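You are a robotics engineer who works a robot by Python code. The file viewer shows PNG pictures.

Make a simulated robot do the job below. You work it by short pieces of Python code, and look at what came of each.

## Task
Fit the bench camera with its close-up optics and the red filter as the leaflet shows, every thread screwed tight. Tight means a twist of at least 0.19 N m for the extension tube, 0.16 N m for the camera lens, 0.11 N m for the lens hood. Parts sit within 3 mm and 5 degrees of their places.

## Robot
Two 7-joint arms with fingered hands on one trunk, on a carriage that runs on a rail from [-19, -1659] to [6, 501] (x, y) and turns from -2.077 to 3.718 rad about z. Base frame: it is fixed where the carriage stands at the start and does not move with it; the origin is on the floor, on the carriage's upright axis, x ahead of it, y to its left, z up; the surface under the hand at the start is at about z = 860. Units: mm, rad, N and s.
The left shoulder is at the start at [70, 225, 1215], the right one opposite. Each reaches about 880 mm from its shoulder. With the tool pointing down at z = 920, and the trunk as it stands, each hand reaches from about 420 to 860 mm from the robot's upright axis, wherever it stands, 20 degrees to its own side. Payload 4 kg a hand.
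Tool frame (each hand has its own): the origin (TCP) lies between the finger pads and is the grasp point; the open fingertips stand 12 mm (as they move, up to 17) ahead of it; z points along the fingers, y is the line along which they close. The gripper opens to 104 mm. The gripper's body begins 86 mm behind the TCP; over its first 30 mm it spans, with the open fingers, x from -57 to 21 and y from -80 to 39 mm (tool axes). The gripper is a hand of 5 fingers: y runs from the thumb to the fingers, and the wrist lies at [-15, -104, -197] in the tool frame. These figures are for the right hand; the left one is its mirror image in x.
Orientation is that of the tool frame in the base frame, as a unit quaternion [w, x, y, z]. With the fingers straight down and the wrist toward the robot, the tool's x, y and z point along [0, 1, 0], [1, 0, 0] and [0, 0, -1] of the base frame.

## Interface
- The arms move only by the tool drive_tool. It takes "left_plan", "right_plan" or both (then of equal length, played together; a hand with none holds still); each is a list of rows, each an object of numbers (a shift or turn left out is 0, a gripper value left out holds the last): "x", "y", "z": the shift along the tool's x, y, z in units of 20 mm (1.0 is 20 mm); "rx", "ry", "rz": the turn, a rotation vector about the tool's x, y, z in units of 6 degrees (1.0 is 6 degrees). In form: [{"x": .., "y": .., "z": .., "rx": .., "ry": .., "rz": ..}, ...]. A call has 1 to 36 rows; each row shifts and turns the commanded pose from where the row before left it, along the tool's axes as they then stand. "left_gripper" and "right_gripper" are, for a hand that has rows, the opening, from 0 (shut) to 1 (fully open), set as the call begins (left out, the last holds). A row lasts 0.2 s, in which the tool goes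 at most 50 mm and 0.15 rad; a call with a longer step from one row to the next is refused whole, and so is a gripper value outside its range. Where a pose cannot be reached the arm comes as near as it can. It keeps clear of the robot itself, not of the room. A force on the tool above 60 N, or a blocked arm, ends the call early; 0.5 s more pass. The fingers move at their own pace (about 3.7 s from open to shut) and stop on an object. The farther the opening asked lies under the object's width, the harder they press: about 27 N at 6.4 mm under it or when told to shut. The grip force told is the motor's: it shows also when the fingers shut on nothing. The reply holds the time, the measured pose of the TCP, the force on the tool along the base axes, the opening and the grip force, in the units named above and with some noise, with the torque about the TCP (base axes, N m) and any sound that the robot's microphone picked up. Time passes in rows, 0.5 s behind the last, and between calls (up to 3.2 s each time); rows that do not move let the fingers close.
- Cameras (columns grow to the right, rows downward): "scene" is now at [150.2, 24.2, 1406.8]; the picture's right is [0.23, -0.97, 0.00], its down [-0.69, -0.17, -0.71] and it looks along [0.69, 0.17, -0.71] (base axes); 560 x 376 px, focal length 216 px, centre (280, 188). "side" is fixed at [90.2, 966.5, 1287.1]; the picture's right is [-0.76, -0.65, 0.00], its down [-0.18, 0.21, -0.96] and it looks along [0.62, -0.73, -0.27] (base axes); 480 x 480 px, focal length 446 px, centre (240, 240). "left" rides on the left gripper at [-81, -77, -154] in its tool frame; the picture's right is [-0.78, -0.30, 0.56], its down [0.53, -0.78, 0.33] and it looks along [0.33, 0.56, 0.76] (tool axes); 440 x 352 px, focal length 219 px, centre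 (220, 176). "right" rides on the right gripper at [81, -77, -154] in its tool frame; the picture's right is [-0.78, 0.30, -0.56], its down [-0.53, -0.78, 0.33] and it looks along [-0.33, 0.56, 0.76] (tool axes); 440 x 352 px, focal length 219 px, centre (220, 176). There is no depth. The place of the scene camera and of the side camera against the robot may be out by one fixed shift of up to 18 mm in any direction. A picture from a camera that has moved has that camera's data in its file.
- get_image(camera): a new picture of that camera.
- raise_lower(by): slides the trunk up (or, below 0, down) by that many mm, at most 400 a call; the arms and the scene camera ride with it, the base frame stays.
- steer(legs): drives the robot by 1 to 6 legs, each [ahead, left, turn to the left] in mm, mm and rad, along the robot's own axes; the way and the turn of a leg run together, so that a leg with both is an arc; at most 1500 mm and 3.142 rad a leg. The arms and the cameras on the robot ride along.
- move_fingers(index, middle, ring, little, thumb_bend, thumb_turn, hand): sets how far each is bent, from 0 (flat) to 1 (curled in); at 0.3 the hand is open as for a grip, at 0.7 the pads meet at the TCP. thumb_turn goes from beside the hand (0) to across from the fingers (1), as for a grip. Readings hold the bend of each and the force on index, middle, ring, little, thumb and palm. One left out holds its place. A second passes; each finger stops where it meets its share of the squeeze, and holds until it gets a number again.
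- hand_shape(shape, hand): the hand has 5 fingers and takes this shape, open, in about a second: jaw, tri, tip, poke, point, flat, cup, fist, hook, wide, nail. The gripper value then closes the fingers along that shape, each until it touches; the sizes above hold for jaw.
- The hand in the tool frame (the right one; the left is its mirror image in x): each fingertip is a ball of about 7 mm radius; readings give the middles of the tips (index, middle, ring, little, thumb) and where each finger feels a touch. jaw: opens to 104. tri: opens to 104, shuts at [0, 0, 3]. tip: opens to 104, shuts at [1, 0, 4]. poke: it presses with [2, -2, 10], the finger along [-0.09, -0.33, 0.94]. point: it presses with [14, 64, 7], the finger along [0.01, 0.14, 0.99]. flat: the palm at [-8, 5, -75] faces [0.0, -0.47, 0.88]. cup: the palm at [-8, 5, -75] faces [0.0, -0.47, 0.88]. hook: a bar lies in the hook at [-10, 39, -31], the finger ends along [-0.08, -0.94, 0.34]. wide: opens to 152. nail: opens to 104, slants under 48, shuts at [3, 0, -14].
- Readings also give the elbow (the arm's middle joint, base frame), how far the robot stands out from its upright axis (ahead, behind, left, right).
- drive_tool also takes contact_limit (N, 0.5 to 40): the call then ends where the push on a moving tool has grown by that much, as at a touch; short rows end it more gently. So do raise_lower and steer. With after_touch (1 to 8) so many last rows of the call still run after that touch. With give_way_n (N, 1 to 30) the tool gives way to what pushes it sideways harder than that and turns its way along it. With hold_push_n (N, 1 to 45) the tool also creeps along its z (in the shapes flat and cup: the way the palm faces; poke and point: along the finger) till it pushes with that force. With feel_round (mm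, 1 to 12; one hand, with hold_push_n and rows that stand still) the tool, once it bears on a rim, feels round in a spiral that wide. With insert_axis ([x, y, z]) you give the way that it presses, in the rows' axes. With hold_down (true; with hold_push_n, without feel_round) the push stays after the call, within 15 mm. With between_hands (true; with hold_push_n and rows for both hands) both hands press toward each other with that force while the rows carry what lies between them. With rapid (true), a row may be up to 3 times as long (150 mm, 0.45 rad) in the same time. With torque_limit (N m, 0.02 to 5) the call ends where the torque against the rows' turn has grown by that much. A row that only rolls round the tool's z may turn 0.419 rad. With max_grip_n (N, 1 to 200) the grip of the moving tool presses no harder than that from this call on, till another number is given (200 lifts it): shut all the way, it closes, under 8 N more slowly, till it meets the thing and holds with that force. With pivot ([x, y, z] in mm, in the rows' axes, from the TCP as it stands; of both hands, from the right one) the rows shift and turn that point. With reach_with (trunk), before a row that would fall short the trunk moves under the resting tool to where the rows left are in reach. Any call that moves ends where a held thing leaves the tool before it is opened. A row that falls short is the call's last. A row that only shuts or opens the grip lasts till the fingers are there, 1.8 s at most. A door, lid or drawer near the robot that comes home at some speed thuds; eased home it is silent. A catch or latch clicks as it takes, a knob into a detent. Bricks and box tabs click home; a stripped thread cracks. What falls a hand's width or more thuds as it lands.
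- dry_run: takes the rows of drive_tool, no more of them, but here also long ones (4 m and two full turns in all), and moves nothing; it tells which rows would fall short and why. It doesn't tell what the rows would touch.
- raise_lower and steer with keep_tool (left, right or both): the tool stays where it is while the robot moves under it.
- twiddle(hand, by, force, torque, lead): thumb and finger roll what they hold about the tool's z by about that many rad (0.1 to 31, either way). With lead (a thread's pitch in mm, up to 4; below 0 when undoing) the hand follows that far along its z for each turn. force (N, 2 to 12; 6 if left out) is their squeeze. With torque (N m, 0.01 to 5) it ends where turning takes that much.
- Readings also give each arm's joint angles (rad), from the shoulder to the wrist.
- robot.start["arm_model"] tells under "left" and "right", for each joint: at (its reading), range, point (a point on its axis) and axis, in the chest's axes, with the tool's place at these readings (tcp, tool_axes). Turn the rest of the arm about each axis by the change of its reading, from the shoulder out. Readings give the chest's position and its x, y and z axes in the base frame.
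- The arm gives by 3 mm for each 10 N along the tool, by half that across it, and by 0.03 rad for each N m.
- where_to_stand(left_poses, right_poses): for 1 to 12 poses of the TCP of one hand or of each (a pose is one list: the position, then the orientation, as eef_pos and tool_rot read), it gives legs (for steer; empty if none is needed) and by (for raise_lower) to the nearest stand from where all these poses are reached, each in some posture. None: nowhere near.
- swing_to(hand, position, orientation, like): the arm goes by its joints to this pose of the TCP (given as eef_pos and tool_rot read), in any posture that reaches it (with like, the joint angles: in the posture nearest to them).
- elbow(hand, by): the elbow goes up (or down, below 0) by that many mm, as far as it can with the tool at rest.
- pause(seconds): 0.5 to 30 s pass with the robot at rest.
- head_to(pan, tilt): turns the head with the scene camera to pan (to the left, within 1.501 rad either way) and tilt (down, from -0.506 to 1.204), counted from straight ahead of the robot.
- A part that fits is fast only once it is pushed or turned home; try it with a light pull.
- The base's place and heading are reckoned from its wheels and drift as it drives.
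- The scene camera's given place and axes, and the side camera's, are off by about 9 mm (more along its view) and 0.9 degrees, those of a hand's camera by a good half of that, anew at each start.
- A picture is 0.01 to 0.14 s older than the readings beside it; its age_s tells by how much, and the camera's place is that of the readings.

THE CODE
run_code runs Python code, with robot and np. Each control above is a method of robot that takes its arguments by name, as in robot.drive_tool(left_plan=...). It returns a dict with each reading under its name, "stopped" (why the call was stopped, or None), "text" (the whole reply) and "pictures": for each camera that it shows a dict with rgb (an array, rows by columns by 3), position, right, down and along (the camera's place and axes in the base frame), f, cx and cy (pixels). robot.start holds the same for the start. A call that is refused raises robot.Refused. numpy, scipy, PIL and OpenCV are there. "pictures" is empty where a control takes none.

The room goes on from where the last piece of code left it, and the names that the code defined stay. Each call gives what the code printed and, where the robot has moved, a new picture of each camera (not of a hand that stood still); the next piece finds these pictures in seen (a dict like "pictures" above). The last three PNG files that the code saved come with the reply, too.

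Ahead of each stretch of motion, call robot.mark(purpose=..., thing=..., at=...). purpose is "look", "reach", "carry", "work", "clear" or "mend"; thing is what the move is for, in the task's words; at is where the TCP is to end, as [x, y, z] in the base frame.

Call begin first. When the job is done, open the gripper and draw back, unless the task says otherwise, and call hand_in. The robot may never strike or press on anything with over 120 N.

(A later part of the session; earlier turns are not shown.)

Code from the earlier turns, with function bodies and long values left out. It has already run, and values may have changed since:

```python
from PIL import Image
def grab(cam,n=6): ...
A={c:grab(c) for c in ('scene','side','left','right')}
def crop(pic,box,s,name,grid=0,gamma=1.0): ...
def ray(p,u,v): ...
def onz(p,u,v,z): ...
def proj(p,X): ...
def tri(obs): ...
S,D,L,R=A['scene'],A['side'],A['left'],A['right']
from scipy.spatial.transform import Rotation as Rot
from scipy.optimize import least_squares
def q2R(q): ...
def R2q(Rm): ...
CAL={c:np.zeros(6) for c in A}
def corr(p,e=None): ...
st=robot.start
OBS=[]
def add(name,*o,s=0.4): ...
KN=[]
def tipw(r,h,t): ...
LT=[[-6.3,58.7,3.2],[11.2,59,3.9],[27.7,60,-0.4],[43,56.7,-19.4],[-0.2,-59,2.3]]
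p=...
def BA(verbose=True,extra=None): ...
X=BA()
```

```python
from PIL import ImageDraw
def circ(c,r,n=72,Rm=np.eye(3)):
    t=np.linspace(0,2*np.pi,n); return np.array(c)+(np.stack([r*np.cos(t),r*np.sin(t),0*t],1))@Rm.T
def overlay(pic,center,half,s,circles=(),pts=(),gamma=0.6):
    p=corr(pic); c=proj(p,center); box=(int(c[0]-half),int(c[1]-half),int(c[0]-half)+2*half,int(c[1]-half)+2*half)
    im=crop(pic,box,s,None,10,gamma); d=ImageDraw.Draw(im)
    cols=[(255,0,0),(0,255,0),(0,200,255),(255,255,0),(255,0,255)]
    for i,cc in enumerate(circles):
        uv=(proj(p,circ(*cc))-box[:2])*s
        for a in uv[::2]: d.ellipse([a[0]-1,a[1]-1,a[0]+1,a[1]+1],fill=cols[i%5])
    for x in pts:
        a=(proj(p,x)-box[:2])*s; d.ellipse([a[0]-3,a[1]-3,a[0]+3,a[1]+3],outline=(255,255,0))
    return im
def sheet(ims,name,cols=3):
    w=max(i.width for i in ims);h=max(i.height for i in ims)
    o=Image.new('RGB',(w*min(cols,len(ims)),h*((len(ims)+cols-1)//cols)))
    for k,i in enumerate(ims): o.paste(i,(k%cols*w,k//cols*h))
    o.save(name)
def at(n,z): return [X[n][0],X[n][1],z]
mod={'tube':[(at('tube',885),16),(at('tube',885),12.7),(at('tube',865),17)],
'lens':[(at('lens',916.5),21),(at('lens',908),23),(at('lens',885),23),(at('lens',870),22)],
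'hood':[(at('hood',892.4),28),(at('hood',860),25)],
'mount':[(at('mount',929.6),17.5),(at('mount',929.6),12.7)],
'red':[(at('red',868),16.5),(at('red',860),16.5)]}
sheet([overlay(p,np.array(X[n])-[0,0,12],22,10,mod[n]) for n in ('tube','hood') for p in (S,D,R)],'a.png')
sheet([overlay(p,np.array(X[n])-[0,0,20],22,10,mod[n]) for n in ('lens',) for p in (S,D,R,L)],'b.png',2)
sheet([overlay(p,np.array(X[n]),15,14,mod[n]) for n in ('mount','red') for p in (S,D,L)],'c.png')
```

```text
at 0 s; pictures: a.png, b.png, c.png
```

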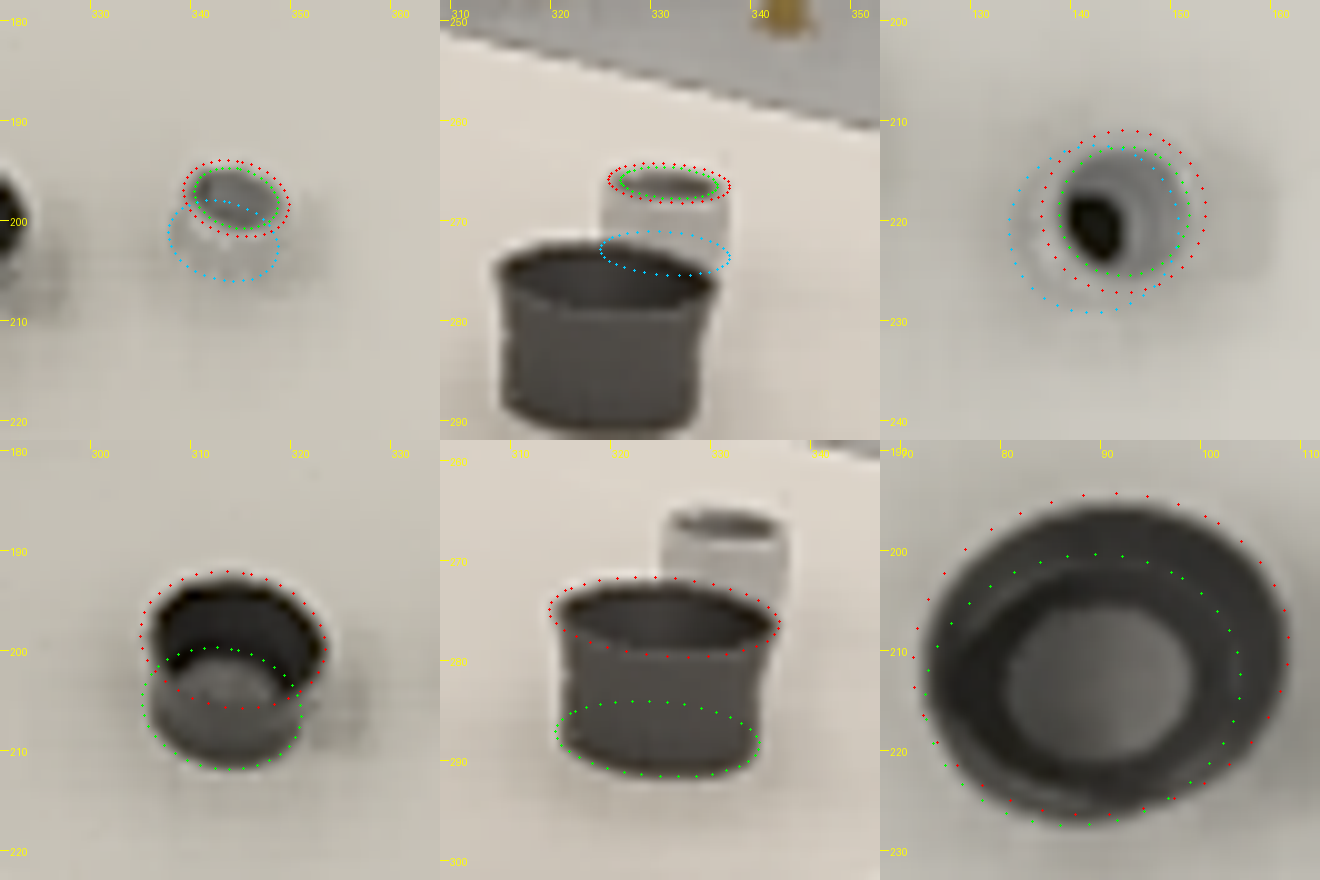

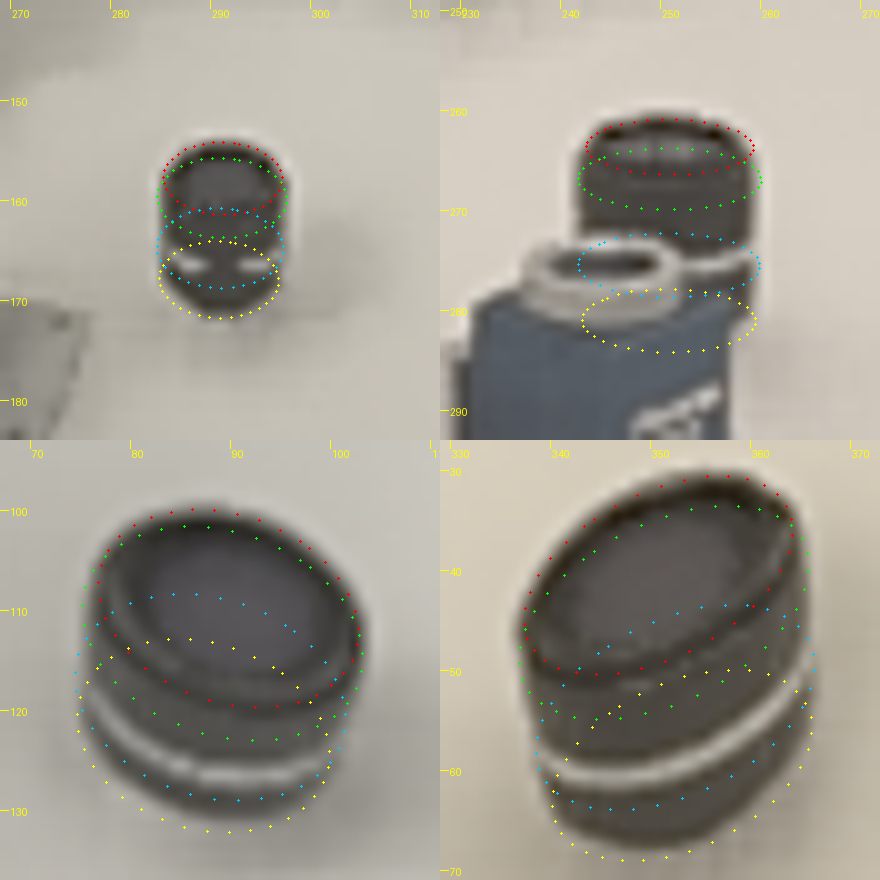

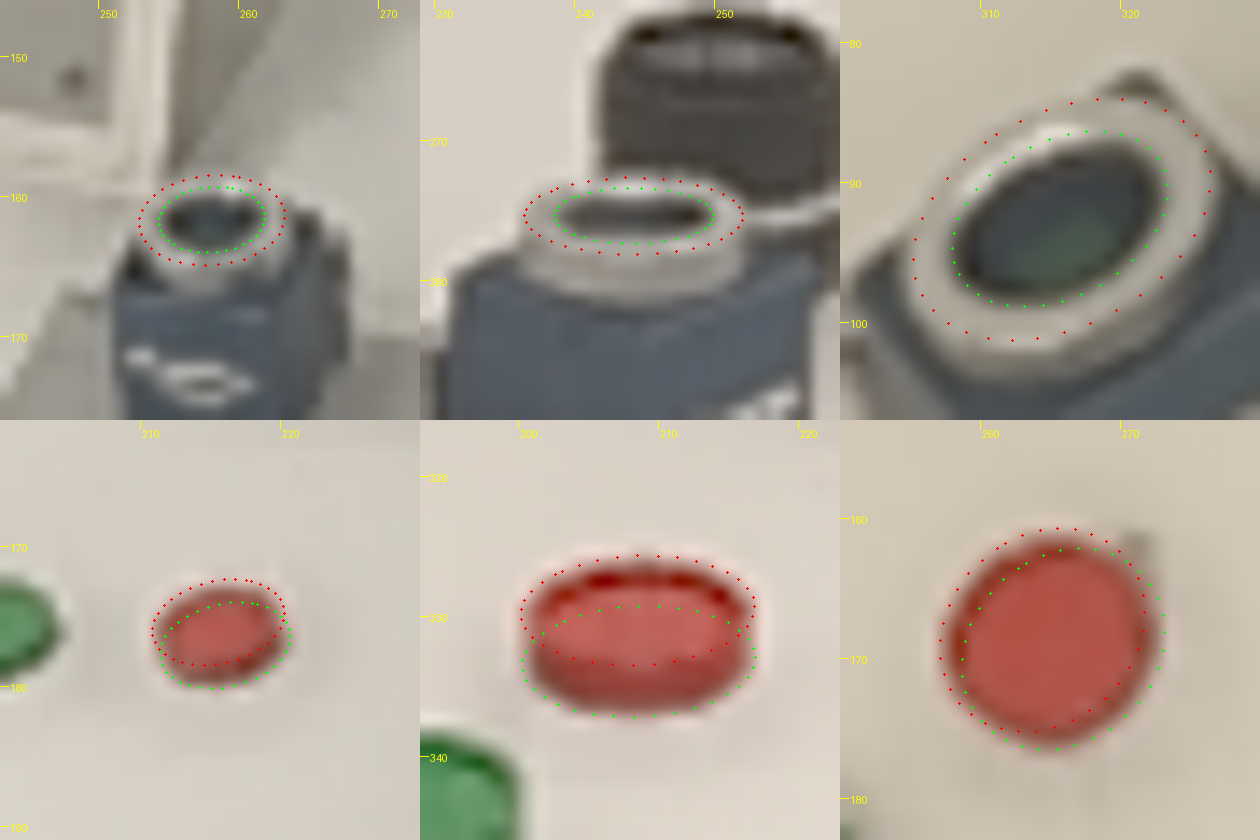

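```python
R0=np.array([[0,1,0],[1,0,0],[0,0,-1.]]).T
def Ry(deg): return Rot.from_euler('z',deg,degrees=True).as_matrix()@R0
def yaw_of(Rm): return np.degrees(np.arctan2(Rm[1,1],Rm[0,1]))
def rows_from(poses):
    rows=[]
    for (p0,Ra),(p1,Rb) in zip(poses[:-1],poses[1:]):
        d=Ra.T@(np.array(p1,float)-np.array(p0,float))/20; w=np.degrees(Rot.from_matrix(Ra.T@Rb).as_rotvec())/6
        rows.append(dict(x=float(d[0]),y=float(d[1]),z=float(d[2]),rx=float(w[0]),ry=float(w[1]),rz=float(w[2])))
    return rows
def pose(r,h): return np.array(r[h+'_eef_pos'],float),q2R(r[h+'_tool_rot'])
pl=pose(st,'left')
M=np.array([698.3,243.2,0])
for z in (952,1020):
    ps=[pl,(M+[0,0,z+40],Ry(40)),(M+[0,0,z],Ry(60))]+[(M+[0,0,z],Ry(a)) for a in (70,80,90,100,110,120,90,60,30,0,-30,-60,-70,-80,-90,-100,-110,-120,-130,-140)]
    r=robot.dry_run(left_plan=rows_from(ps)); print(z,r['text'])
for n,z in (('tube',884),('hood',880),('lens',908),('red',870)):
    ps=[pl,(at(n,z+100),Ry(0))]+[(at(n,z),Ry(a)) for a in (0,-30,-60,-30,0,20,40,60,80)]
    r=robot.dry_run(left_plan=rows_from(ps)); print(n,r['text'])
print(r.keys())
r=robot.get_image(camera='left'); print(r.keys(), r['text'])
```

```text
952 left hand would fall short: row 8, 18, 19, 20, 21, 22 (row 8: the arm is stretched; short by 2.0 mm and 0.122 rad; no clear posture reaches the last pose from here; with reach_with the robot looks for a place from which the rows are in reach)
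left fingertips at the last pose, as now bent (base frame): [[649.0, 210.0, 949.0], [659.0, 197.0, 948.0], [670.0, 183.0, 952.0], [682.0, 173.0, 971.0], [743.0, 281.0, 950.0]]
1020 left hand would fall short: row 8, 18, 19, 20, 21, 22 (row 8: the arm is stretched; short by 2.0 mm and 0.087 rad; no clear posture reaches the last pose from here; it does with the tool turned by [-0.052, -0.524, 0.0] rad about the base axes; with reach_with the robot looks for a place from which the rows are in reach)
left fingertips at the last pose, as now bent (base frame): [[649.0, 210.0, 1017.0], [659.0, 197.0, 1016.0], [670.0, 183.0, 1020.0], [682.0, 173.0, 1039.0], [743.0, 281.0, 1018.0]]
tube left hand would fall short: row 1, 2, 3, 10 (row 1: the arm would meet the other arm; short by 40.0 mm and 0.0 rad; no clear posture reaches the last pose from here; it does with the tool turned by [-0.087, -0.524, 0.0] rad about the base axes; with reach_with the robot looks for a place from which the rows are in reach)
left fingertips at the last pose, as now bent (base frame): [[654.0, 3.0, 881.0], [638.0, 7.0, 880.0], [621.0, 11.0, 884.0], [606.0, 11.0, 903.0], [628.0, -111.0, 882.0]]
hood every row is in reach
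left fingertips at the last pose, as now bent (base frame): [[622.0, 94.0, 877.0], [606.0, 98.0, 876.0], [589.0, 102.0, 880.0], [574.0, 102.0, 899.0], [596.0, -20.0, 878.0]]
lens left hand would fall short: row 10 (row 10: the arm is stretched; short by 1.0 mm and 0.279 rad; no clear posture reaches the last pose from here; it does with the tool turned by [-0.087, -0.524, 0.0] rad about the base axes; with reach_with the robot looks for a place from which the rows are in reach)
left fingertips at the last pose, as now bent (base frame): [[776.0, 197.0, 905.0], [760.0, 201.0, 904.0], [743.0, 205.0, 908.0], [728.0, 205.0, 927.0], [750.0, 83.0, 906.0]]
red every row is in reach
left fingertips at the last pose, as now bent (base frame): [[678.0, 452.0, 867.0], [661.0, 456.0, 866.0], [645.0, 460.0, 870.0], [630.0, 460.0, 889.0], [652.0, 338.0, 868.0]]
dict_keys(['stopped', 'text', 'every row is in reach', 'left fingertips at the last pose, as now bent (base frame)', 'pictures'])
dict_keys(['stopped', 'text', 'taken', 'pictures']) taken
at 0 s; pictures: scene, side
```

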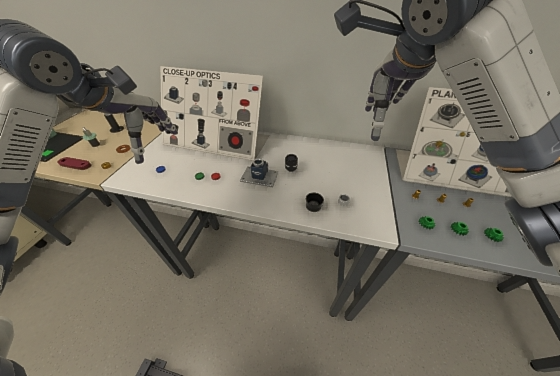

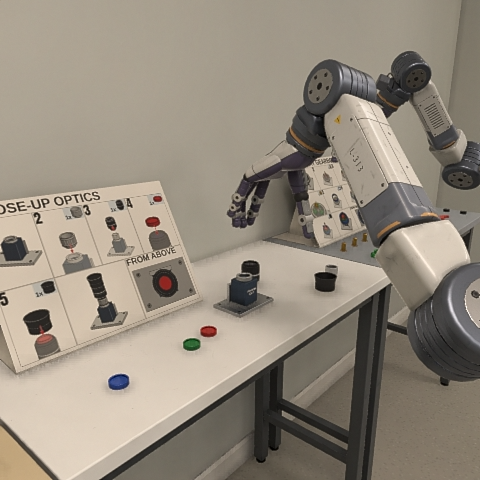

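```python
ps=[robot.get_image(camera='left')['pictures']['left'] for i in range(6)]
print(np.array([list(p['position'])+list(p['along']) for p in ps]))
from scipy.interpolate import CubicSpline, PchipInterpolator
from scipy.spatial.transform import Slerp
def smooth_path(wps,Ra,Rb,vmax=42,wmax=0.135,n=None,rot_span=(0,1),blend=40):
    # polyline with rounded corners, eased timing
    W=[np.array(w,float) for w in wps]; pts=[W[0]]
    for i in range(1,len(W)-1):
        a,b,c=W[i-1],W[i],W[i+1]
        la,lc=np.linalg.norm(b-a),np.linalg.norm(c-b)
        ra=min(blend,la*(0.7 if i==1 else 0.5)); rc=min(blend,lc*(0.7 if i==len(W)-2 else 0.5))
        p0=b+(a-b)/la*ra; p2=b+(c-b)/lc*rc
        for t in np.linspace(0,1,15): pts.append((1-t)**2*p0+2*t*(1-t)*b+t*t*p2)
    pts.append(W[-1]); pts=np.array(pts)
    s=np.concatenate([[0],np.cumsum(np.linalg.norm(np.diff(pts,axis=0),axis=1)+1e-9)])
    rv=Rot.from_matrix(Ra.T@Rb).as_rotvec()
    for N in range(n or 2,80):
        k=np.arange(N)+0.5; ramp=min(2.5,N/2)
        v=np.minimum(1,np.minimum(k,N-k)/ramp+0.1); u=np.concatenate([[0],np.cumsum(v)])/v.sum()
        P_=np.stack([np.interp(u*s[-1],s,pts[:,j]) for j in range(3)],1)
        ur=np.clip((u-rot_span[0])/(rot_span[1]-rot_span[0]),0,1)
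        if np.linalg.norm(np.diff(P_,axis=0),axis=1).max()<=vmax and np.diff(ur).max()*np.linalg.norm(rv)<=wmax: break
    return [(P_[i],Ra@Rot.from_rotvec(rv*ur[i]).as_matrix()) for i in range(N+1)]
cmd={'left':(np.array([495.5,407.1,1108.6]),R0.copy()),'right':(np.array([587.5,-52.8,1172.0]),R0.copy())}
def show(r,h='left'):
    p,Rm=pose(r,h)
    print('t',r['clock'],'stop',r['stopped'],'| pos',p.round(1),'yaw %.1f'%yaw_of(Rm),'tilt',np.degrees(Rm[:2,2]).round(2),'F',r[h+'_contact_force'],'T',r[h+'_torque'],'open',r[h+'_opening'],'grip',r[h+'_grasp_force'],'ff',r[h+'_finger forces'])
    ex={k:v for k,v in r.items() if k not in st}
    if ex: print('   extra',ex)
pathL=smooth_path([cmd['left'][0],[625,-10,985],at('tube',935)],R0,Ry(0),blend=60)
pathR=smooth_path([cmd['right'][0],[520,-330,1140]],R0,Ry(20))
pathR+= [pathR[-1]]*(len(pathL)-len(pathR))
print(len(pathL),robot.dry_run(left_plan=rows_from(pathL),right_plan=rows_from(pathR))['text'])
```

```text
[[ 4.1810e+02  3.2550e+02  1.2615e+03  5.5590e-01  3.3360e-01 -7.6140e-01]
 [ 4.1810e+02  3.2550e+02  1.2615e+03  5.5590e-01  3.3360e-01 -7.6140e-01]
 [ 4.1810e+02  3.2550e+02  1.2615e+03  5.5590e-01  3.3360e-01 -7.6140e-01]
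 [ 4.1810e+02  3.2550e+02  1.2615e+03  5.5590e-01  3.3360e-01 -7.6140e-01]
 [ 4.1810e+02  3.2550e+02  1.2615e+03  5.5590e-01  3.3360e-01 -7.6140e-01]
 [ 4.1810e+02  3.2550e+02  1.2615e+03  5.5590e-01  3.3360e-01 -7.6140e-01]]
16 every row is in reach
left fingertips at the last pose, as now bent (base frame): [[698.0, -59.0, 931.0], [699.0, -42.0, 930.0], [700.0, -25.0, 934.0], [697.0, -10.0, 953.0], [581.0, -53.0, 932.0]]
right fingertips at the last pose, as now bent (base frame): [[573.0, -304.0, 1137.0], [579.0, -320.0, 1136.0], [585.0, -336.0, 1140.0], [589.0, -351.0, 1159.0], [465.0, -350.0, 1138.0]]
at 0 s; pictures: scene, side
```

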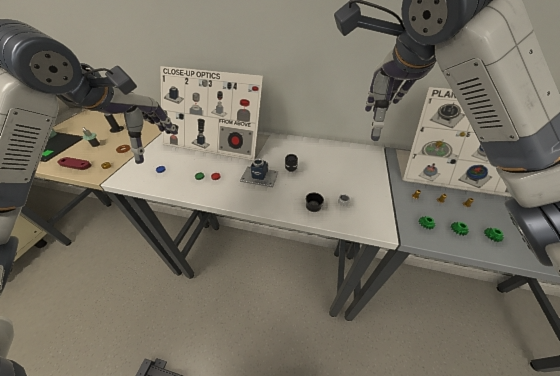

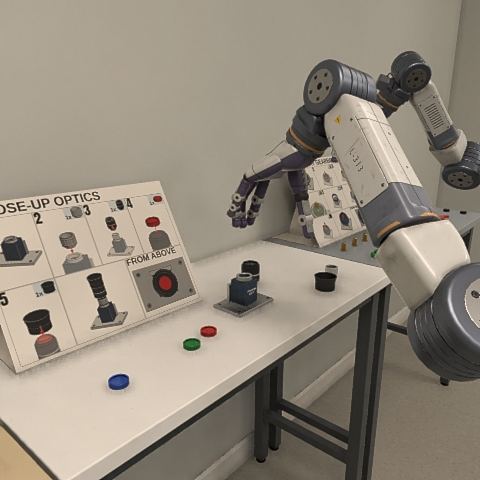

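```python
LOG=[]
robot.mark(purpose='reach',thing='extension tube',at=[639.4,-52.7,884])
r=robot.hand_shape(shape='tri',hand='left'); show(r); print(r['left_fingertips'])
r=robot.drive_tool(left_plan=rows_from(pathL),right_plan=rows_from(pathR),left_gripper=0.5); LOG.append(r)
cmd['left']=pathL[-1]; cmd['right']=pathR[-1]
show(r); show(r,'right'); print(r['text'])
def grab(cam,n=5):
    ims=[]
    for i in range(n):
        p=robot.get_image(camera=cam)['pictures'][cam]; ims.append(p['rgb'].astype(np.float32))
    q=dict(p); q['rgb']=np.mean(ims,0); q['cam']=cam; return q
B={c:grab(c) for c in A}
tips=[tipw(r,'left',t) for t in r['left_fingertips']]
overlay(B['left'],at('tube',900),90,6,mod['tube'],tips,0.8).save('a.png')
```

```text
t 0.9 stop None | pos [ 495.8  407.  1108.2] yaw 0.1 tilt [0. 0.] F [-0.6, -0.8, -0.2] T [-0.01, 0.0, -0.01] open 101.8 grip 0.0 ff [0.0, 0.0, 0.1, 0.0, 0.0, 0.1]
[[-8.9, 57.3, 2.6], [9.5, 59.5, 4.6], [24.1, -7.0, -52.0], [37.4, -8.4, -56.2], [-0.4, -57.8, 2.3]]
t 4.5 stop None | pos [639.5 -54.4 932.8] yaw 0.1 tilt [0. 0.] F [-0.6, -0.2, -0.5] T [-0.01, 0.01, 0.0] open 50.9 grip 0.1 ff [0.0, 0.0, 0.1, 0.0, 0.0, 0.1]
   extra {"left joints allow a turn about the tool's z of": [1.92, -1.047], "right joints allow a turn about the tool's z of": [2.967, -2.967]}
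t 4.5 stop None | pos [ 520.7 -328.2 1138.5] yaw 20.0 tilt [0.16 0.03] F [0.0, 0.1, 0.3] T [-0.02, -0.03, 0.01] open 103.9 grip 0.0 ff [0.0, 0.1, 0.1, 0.1, 0.0, 0.0]
   extra {"left joints allow a turn about the tool's z of": [1.92, -1.047], "right joints allow a turn about the tool's z of": [2.967, -2.967]}
clock: 4.5
left_eef_pos: [639.5, -54.4, 932.8]
left_tool_rot: [0.0, 0.707, 0.708, 0.0]
left_contact_force: [-0.6, -0.2, -0.5]
left_torque: [-0.01, 0.01, 0.0]
left_opening: 50.9
left_grasp_force: 0.1
left_shape: tri
left_bend: [0.5, 0.5, 0.95, 0.96, 0.51, 1.0]
left_finger forces: [0.0, 0.0, 0.1, 0.0, 0.0, 0.1]
left_fingertips: [[-9.1, 33.0, 4.8], [9.1, 33.0, 3.8], [24.4, -7.4, -54.7], [36.1, -8.4, -62.3], [0.3, -33.6, 3.0]]
left_joint angles: [1.016, 0.031, -1.014, 1.349, 0.33, -1.527, 0.963]
left_elbow: [365.7, 217.6, 1045.4]
right_eef_pos: [520.7, -328.2, 1138.5]
right_tool_rot: [0.001, 0.574, 0.819, 0.001]
right_contact_force: [0.0, 0.1, 0.3]
right_torque: [-0.02, -0.03, 0.01]
right_opening: 103.9
right_grasp_force: 0.0
right_shape: jaw
right_bend: [0.3, 0.3, 0.3, 0.3, 0.3, 0.97]
right_finger forces: [0.0, 0.1, 0.1, 0.1, 0.0, 0.0]
right_fingertips: [[5.9, 58.6, 2.8], [-11.0, 59.0, 4.4], [-27.8, 58.9, -0.9], [-42.8, 56.4, -20.1], [0.2, -58.7, 2.5]]
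right_joint angles: [1.138, 1.189, -0.642, 1.934, 1.405, -1.496, 0.284]
right_elbow: [200.5, -539.1, 1172.7]
left joints allow a turn about the tool's z of: [1.92, -1.047]
right joints allow a turn about the tool's z of: [2.967, -2.967]
trunk travel left (down, up): [-710.0, 230.0]
robot x, y, heading: [0.8, -0.1, -0.001]
stands out: [706.0, 228.0, 722.0, 1880.0]
chest position: [0.5, -0.4, 1214.4]
chest axes: [[1.0, 0.0, -0.0001], [0.0, 1.0, 0.0], [0.0001, 0.0, 1.0]]
head pan, tilt: [0.237, 0.785]
at 4 s; pictures: scene, right, left, side, a.png
```

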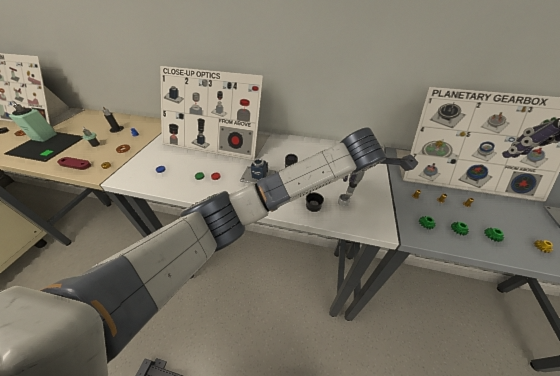

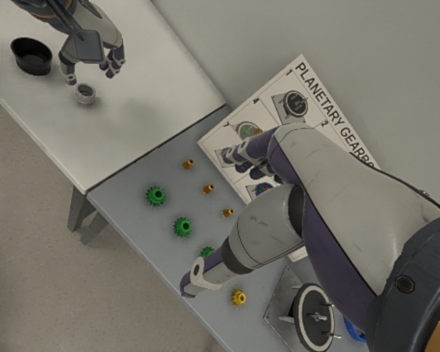

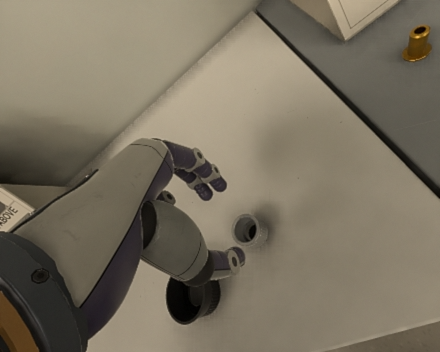

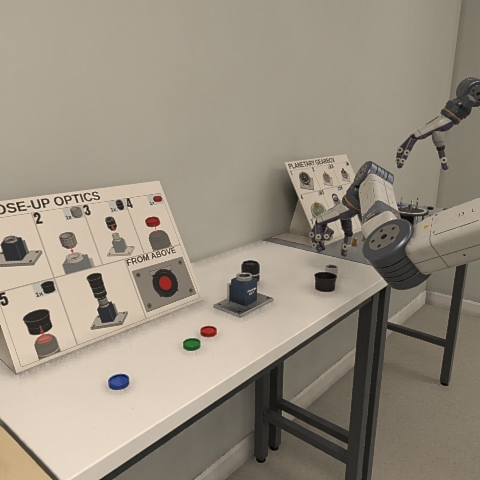

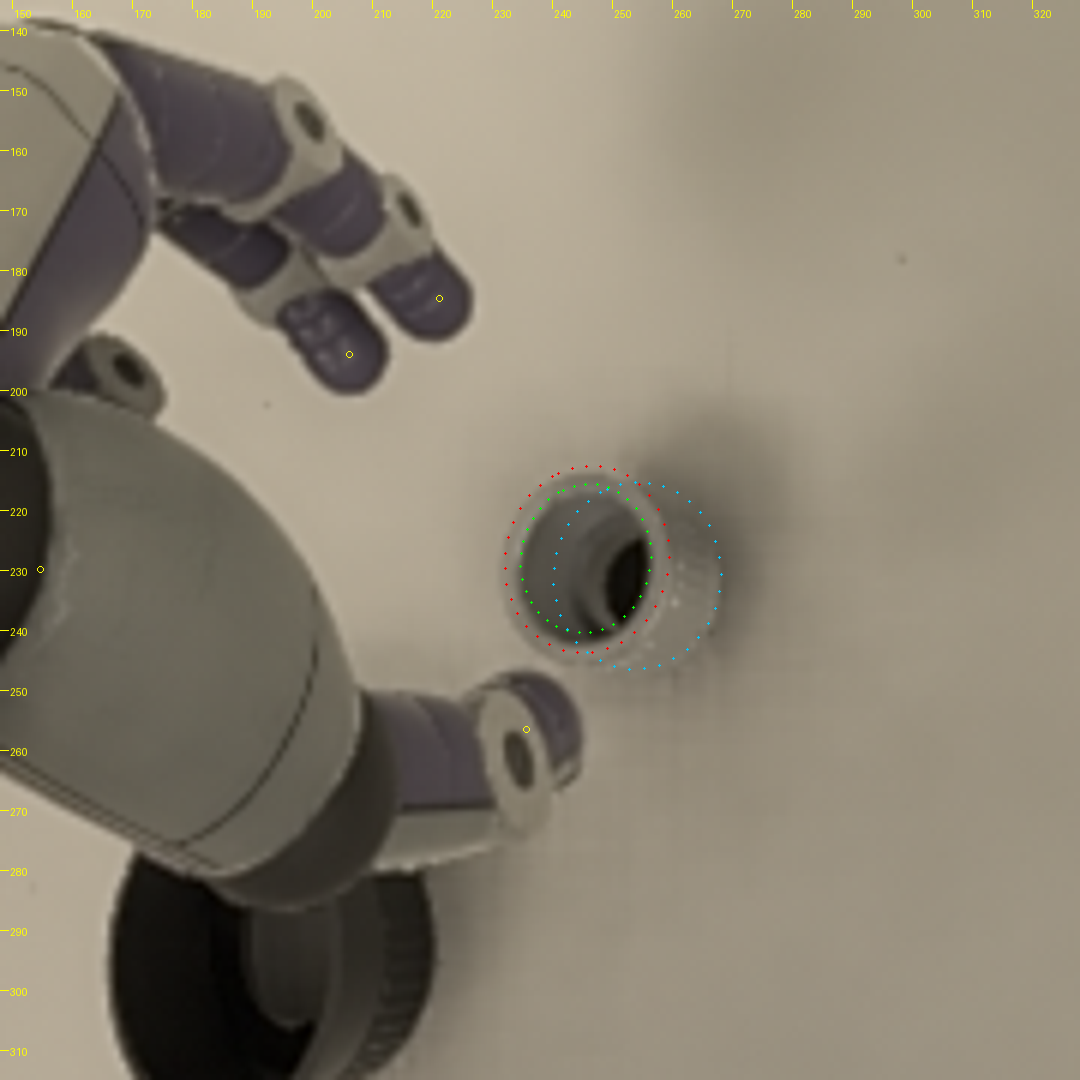

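```python
def camM(p):
    Mx=np.array([p['right'],p['down'],p['along']],float).T; U,_,Vt=np.linalg.svd(Mx); return U@Vt
for rr in (st,r):
    p,Rm=pose(rr,'left'); pc=rr['pictures']['left']
    print(Rm.T@(np.array(pc['position'])-p), Rot.from_matrix(Rm.T@camM(pc)).as_rotvec())
p,Rm=pose(r,'left'); pc=r['pictures']['left']; TC=Rm.T@(np.array(pc['position'])-p); RC=Rm.T@camM(pc)
def toolpose(pic):
    Rm=camM(pic)@RC.T; return np.array(pic['position'])-Rm@TC,Rm
print(toolpose(B['left'])[0],toolpose(seen['left'])[0])
sheet([overlay(B['left'],at('tube',880),25,12,mod['tube']),overlay(B['right'],at('tube',880),25,12,mod['tube']),overlay(B['left'],at('hood',880),37,8,mod['hood']),overlay(B['right'],at('hood',880),25,12,mod['hood'])],'a.png',2)
```

```text
[ -81.38995398  -77.91511658 -153.3       ] [-0.67235523 -0.67265893 -2.50586308]
Traceback (most recent call last):
  File "code10", line 5, in <module>
    p,Rm=pose(rr,'left'); pc=rr['pictures']['left']
                             ~~~~~~~~~~~~~~^^^^^^^^
KeyError: 'left'
at 4 s; pictures: none, as the robot has not moved
```

```python
print(r['pictures'].keys())
p,Rm=pose(st,'left'); pc=st['pictures']['left']; TC=Rm.T@(np.array(pc['position'])-p); RC=Rm.T@camM(pc)
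p2,Rm2=pose(st,'right'); print(Rm2.T@(np.array(st['pictures']['right']['position'])-p2))
def toolpose(pic):
    Rm=camM(pic)@RC.T; return np.array(pic['position'])-Rm@TC,Rm
print(toolpose(B['left']),toolpose(seen['left'])[0])
sheet([overlay(B['left'],at('tube',880),25,12,mod['tube']),overlay(B['right'],at('tube',880),25,12,mod['tube']),overlay(B['left'],at('hood',880),37,8,mod['hood']),overlay(B['right'],at('hood',880),25,12,mod['hood'])],'a.png',2)
```

```text
dict_keys([])
[  82.51936033  -76.41936033 -154.97550303]
(array([639.56612558, -54.01712656, 932.32192103]), array([[-7.05828161e-04,  9.99996494e-01, -2.55231888e-03],
       [ 9.99999720e-01,  7.06461415e-04,  2.47216136e-04],
       [ 2.49018384e-04, -2.55214367e-03, -9.99996712e-01]])) [639.56612558 -54.01712656 932.32192103]
at 4 s; pictures: a.png
```

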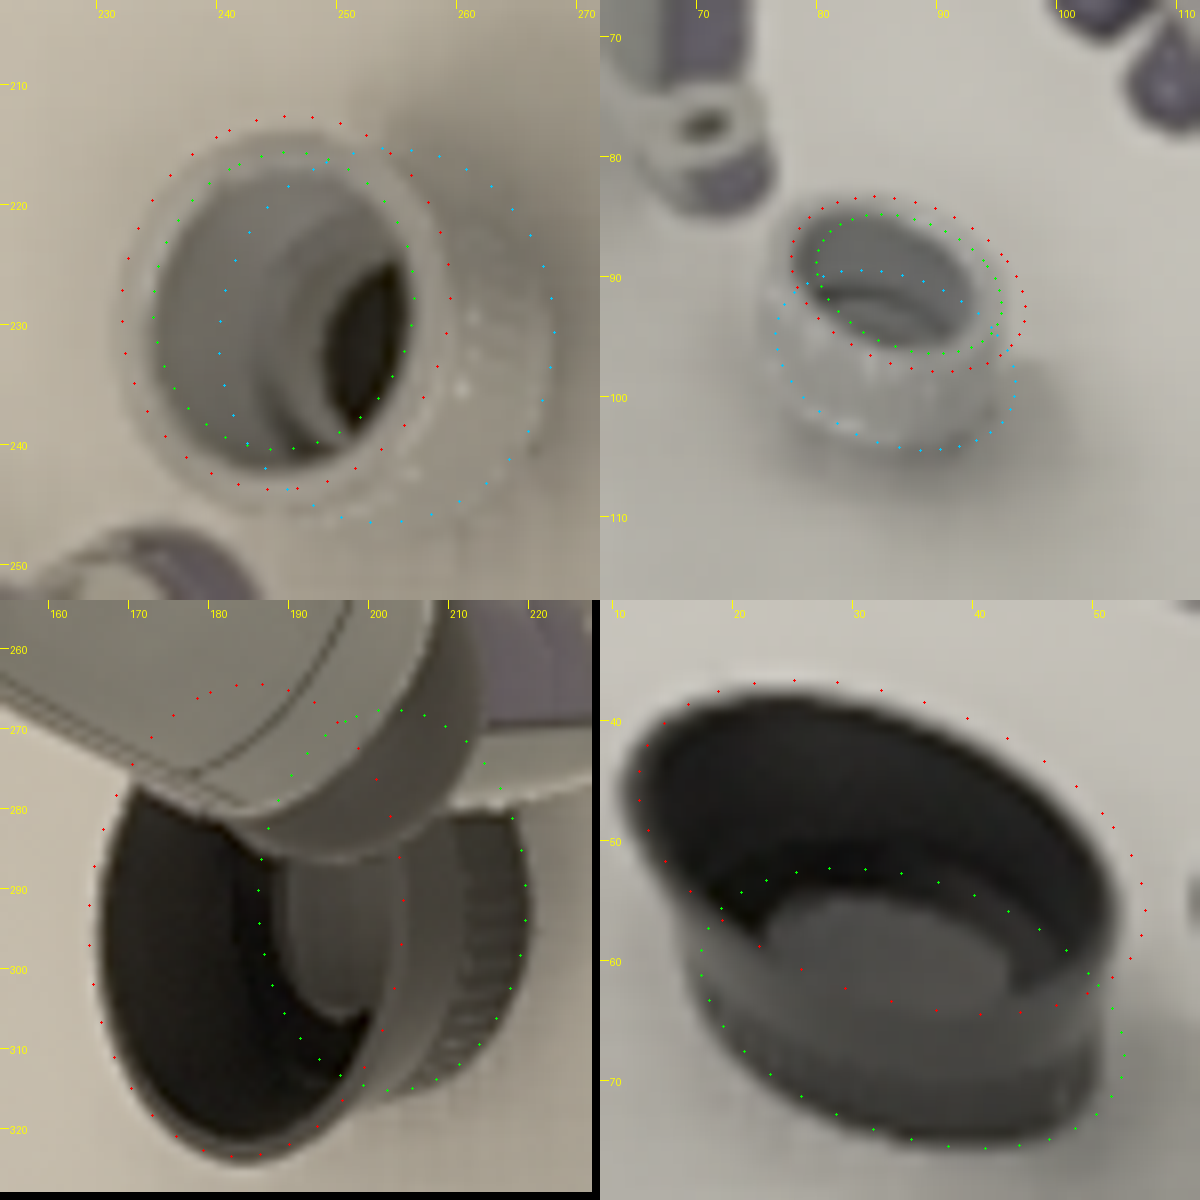

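```python
add('tube',(B['left'],245.6,229.8),s=0.5); add('tube',(B['right'],85.7,90.25),s=0.7)
add('hood',(B['right'],31.8,51.5),s=1); add('hood',(B['left'],185.7,293.5),s=1.2)
add('t_br',(B['left'],254.5,11.5),(B['right'],226,104),s=1.5)
KN.append((tipw(r,'left',[-9.1,33,4.5]),B['left'],220.5,185.3,.8));KN.append((tipw(r,'left',[9.1,33,4.0]),B['left'],206.3,194.3,.8))
X=BA()
```

```text
cost 13.303914900148417 89
scene [-9.9 11.1 20.2] [-0.22 -0.05  0.51] sd [3.3 2.9 2. ]
side [-7.   3.5  6. ] [-0.24  0.32  0.09] sd [2.8 3.  4. ]
left [-2.3 -3.6 -5.8] [ 0.01  0.05 -0.11] sd [1.  1.2 1.7]
right [0.6 5.2 2. ] [-0.32  0.27  0.04] sd [2.5 3.8 2.6]
bl [728.8 292.3 868.1] [1.8 1.3 1.5]
blue [652.5 613.7 864.1] [2.  1.8 1.5]
br [727.2 192.  868.1] [1.5 1.1 1.5]
fl [668.8 293.1 868. ] [1.4 1.1 1.5]
fr [667.  193.  868.1] [1.3 1.1 1.5]
green [650.4 453.5 864. ] [1.5 1.3 1.5]
hood [605.5  37.5 891.8] [1.3 1.3 1.8]
lens [760.6 140.  916.3] [2.  1.2 2.2]
lf1 [815.7 372.3 920.3] [2.  1.4 1.9]
lf2 [ 885.   342.7 1042.6] [2.2 1.3 1.8]
lf3 [ 932.3  688.8 1130.6] [33.2 24.8  9.7]
lf4 [ 928.3  281.1 1124.4] [3.5 2.4 2.3]
mount [697.6 242.3 929.6] [1.5 1.1 1.6]
red [662.2 395.8 864. ] [1.5 1.2 1.5]
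t_br [ 995.5 -213.   855.4] [5.8 2.6 4. ]
t_fl [536.3 778.3 855.4] [3.1 5.8 4. ]
tube [637.  -52.8 885.7] [1.1 0.9 1.7]
at 4 s; pictures: none, as the robot has not moved
```

```python
def go(path,**kw):
    r=robot.drive_tool(left_plan=rows_from(path),**kw); LOG.append(r)
    cmd['left']=path[-1]
    if r['stopped']: cmd['left']=pose(r,'left')
    show(r); return r
def rel(d,**kw):
    p,Rm=cmd['left']; return smooth_path([p,p+np.array(d,float)],Rm,Rm,**kw)
def hold(n): return [cmd['left']]*(n+1)
cmd['left']=(np.array([639.5,-54.2,932.6]),Ry(0))
r=go(rel([-2.2,1.3,-52],vmax=18))
r=go(hold(3),left_gripper=0.0,max_grip_n=12); print(r['left_fingertips'])
C={c:grab(c) for c in ('left','right')}
mod['tube']=[(at('tube',885.7),15.7),(at('tube',885.7),12.7),(at('tube',866),16)]
tips=[tipw(r,'left',t) for t in r['left_fingertips']]
sheet([overlay(C['left'],at('tube',880),40,8,mod['tube'],tips),overlay(C['right'],at('tube',880),32,10,mod['tube'],tips)],'a.png',2)
```

```text
t 5.8 stop None | pos [638.5 -51.7 882.1] yaw 0.1 tilt [0. 0.] F [-0.3, -0.9, -0.1] T [0.01, 0.03, 0.0] open 50.9 grip 0.1 ff [0.0, 0.1, 0.0, 0.0, 0.0, 0.1]
   extra {"left joints allow a turn about the tool's z of": [1.92, -0.873]}
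t 8.1 stop None | pos [638.4 -51.5 882.5] yaw 0.1 tilt [0. 0.] F [-0.4, 0.1, -0.6] T [0.05, 0.06, -0.03] open 26.8 grip 8.3 ff [4.2, 3.1, 0.0, 0.0, 7.4, 0.0]
   extra {'left_mean force': [-0.07, 0.12, 0.03], 'left_touch': [[-6.8, 13.7, 4.3], [5.9, 14.8, 3.4], None, None, [0.2, -17.3, 2.9]], 'right_mean force': [-0.13, -0.05, -0.03], "left joints allow a turn about the tool's z of": [1.92, -0.873]}
[[-7.9, 19.6, 4.3], [8.5, 18.3, 2.2], [24.6, -7.4, -62.1], [35.9, -7.0, -67.2], [1.0, -22.1, 3.1]]
at 8 s; pictures: scene, left, side, a.png
```

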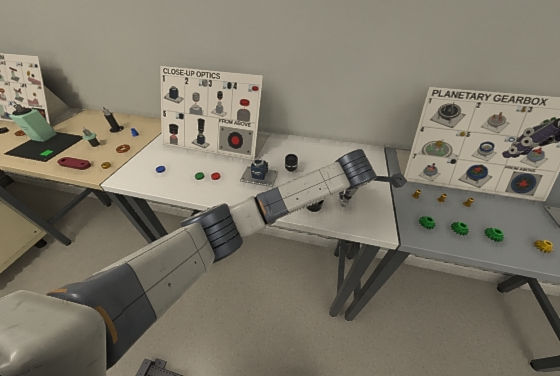

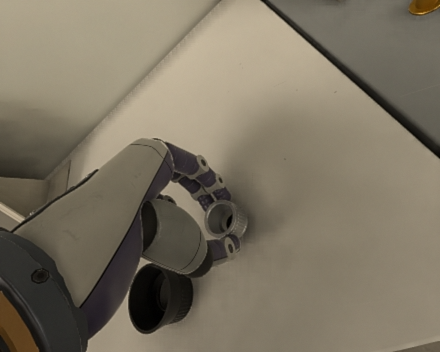

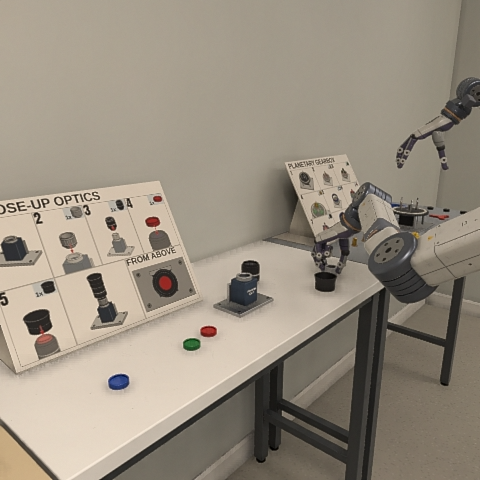

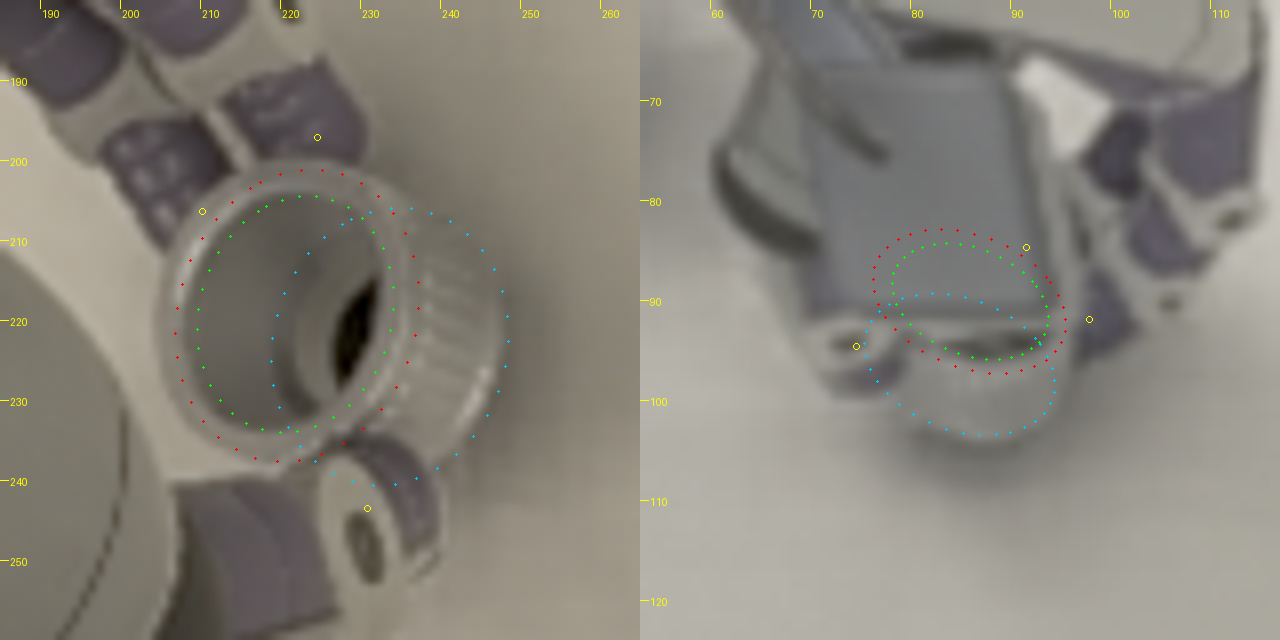

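```python
cmd['left']=(np.array([637.2,-51.4,883.0]),Ry(0))
robot.mark(purpose='carry',thing='extension tube',at=[697.6,243.0,950])
p=cmd['left'][0]
path=smooth_path([p,p+[0,0,95],[697.8,243.0,975]],Ry(0),Ry(80),blend=70,rot_span=(0.12,1))
print(len(path),robot.dry_run(left_plan=rows_from(path))['text'])
r=go(path); print(r['left_fingertips'],r['left_touch'])
E={c:grab(c) for c in ('left','side','scene')}
def partc(pic_l,off,spec):
    p,Rm=toolpose(pic_l); return [(p+Rm@np.array([off[0],off[1],z]),rad,72,Rm) for z,rad in spec]
mod['mount']=[(at('mount',929.6),17.5),(at('mount',929.6),12.7)]
cs=mod['mount']+partc(E['left'],(0.3,-0.8),[(-4,16),(16.5,16),(22.4,12.5)])
overlay(E['left'],X['mount'],75,8,cs,[X[k] for k in('fl','fr','bl','br')]).save('a.png')
sheet([overlay(E[c],X['mount']+[0,0,20],32,10,cs) for c in ('side','scene')],'b.png',2)
```

```text
15 every row is in reach
left fingertips at the last pose, as now bent (base frame): [[709.0, 260.0, 970.0], [692.0, 262.0, 971.0], [672.0, 240.0, 1036.0], [661.0, 242.0, 1042.0], [694.0, 220.0, 971.0]]
t 11.4 stop None | pos [697.6 242.4 975.6] yaw 80.1 tilt [-0.21  0.25] F [0.3, 0.8, -0.4] T [0.02, 0.02, -0.01] open 26.6 grip 8.6 ff [4.5, 2.6, 0.0, 0.0, 7.0, 0.1]
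   extra {'left_touch': [[-7.2, 13.6, 3.9], [6.0, 13.9, 4.5], None, None, [0.0, -16.2, 2.1]], "left joints allow a turn about the tool's z of": [2.967, -0.524]}
[[-7.9, 19.6, 4.3], [8.2, 19.4, 3.6], [24.8, -4.0, -66.0], [37.0, -5.6, -70.2], [-0.4, -22.2, 3.0]] [[-7.2, 13.6, 3.9], [6.0, 13.9, 4.5], None, None, [0.0, -16.2, 2.1]]
at 11 s; pictures: scene, left, side, a.png, b.png
```

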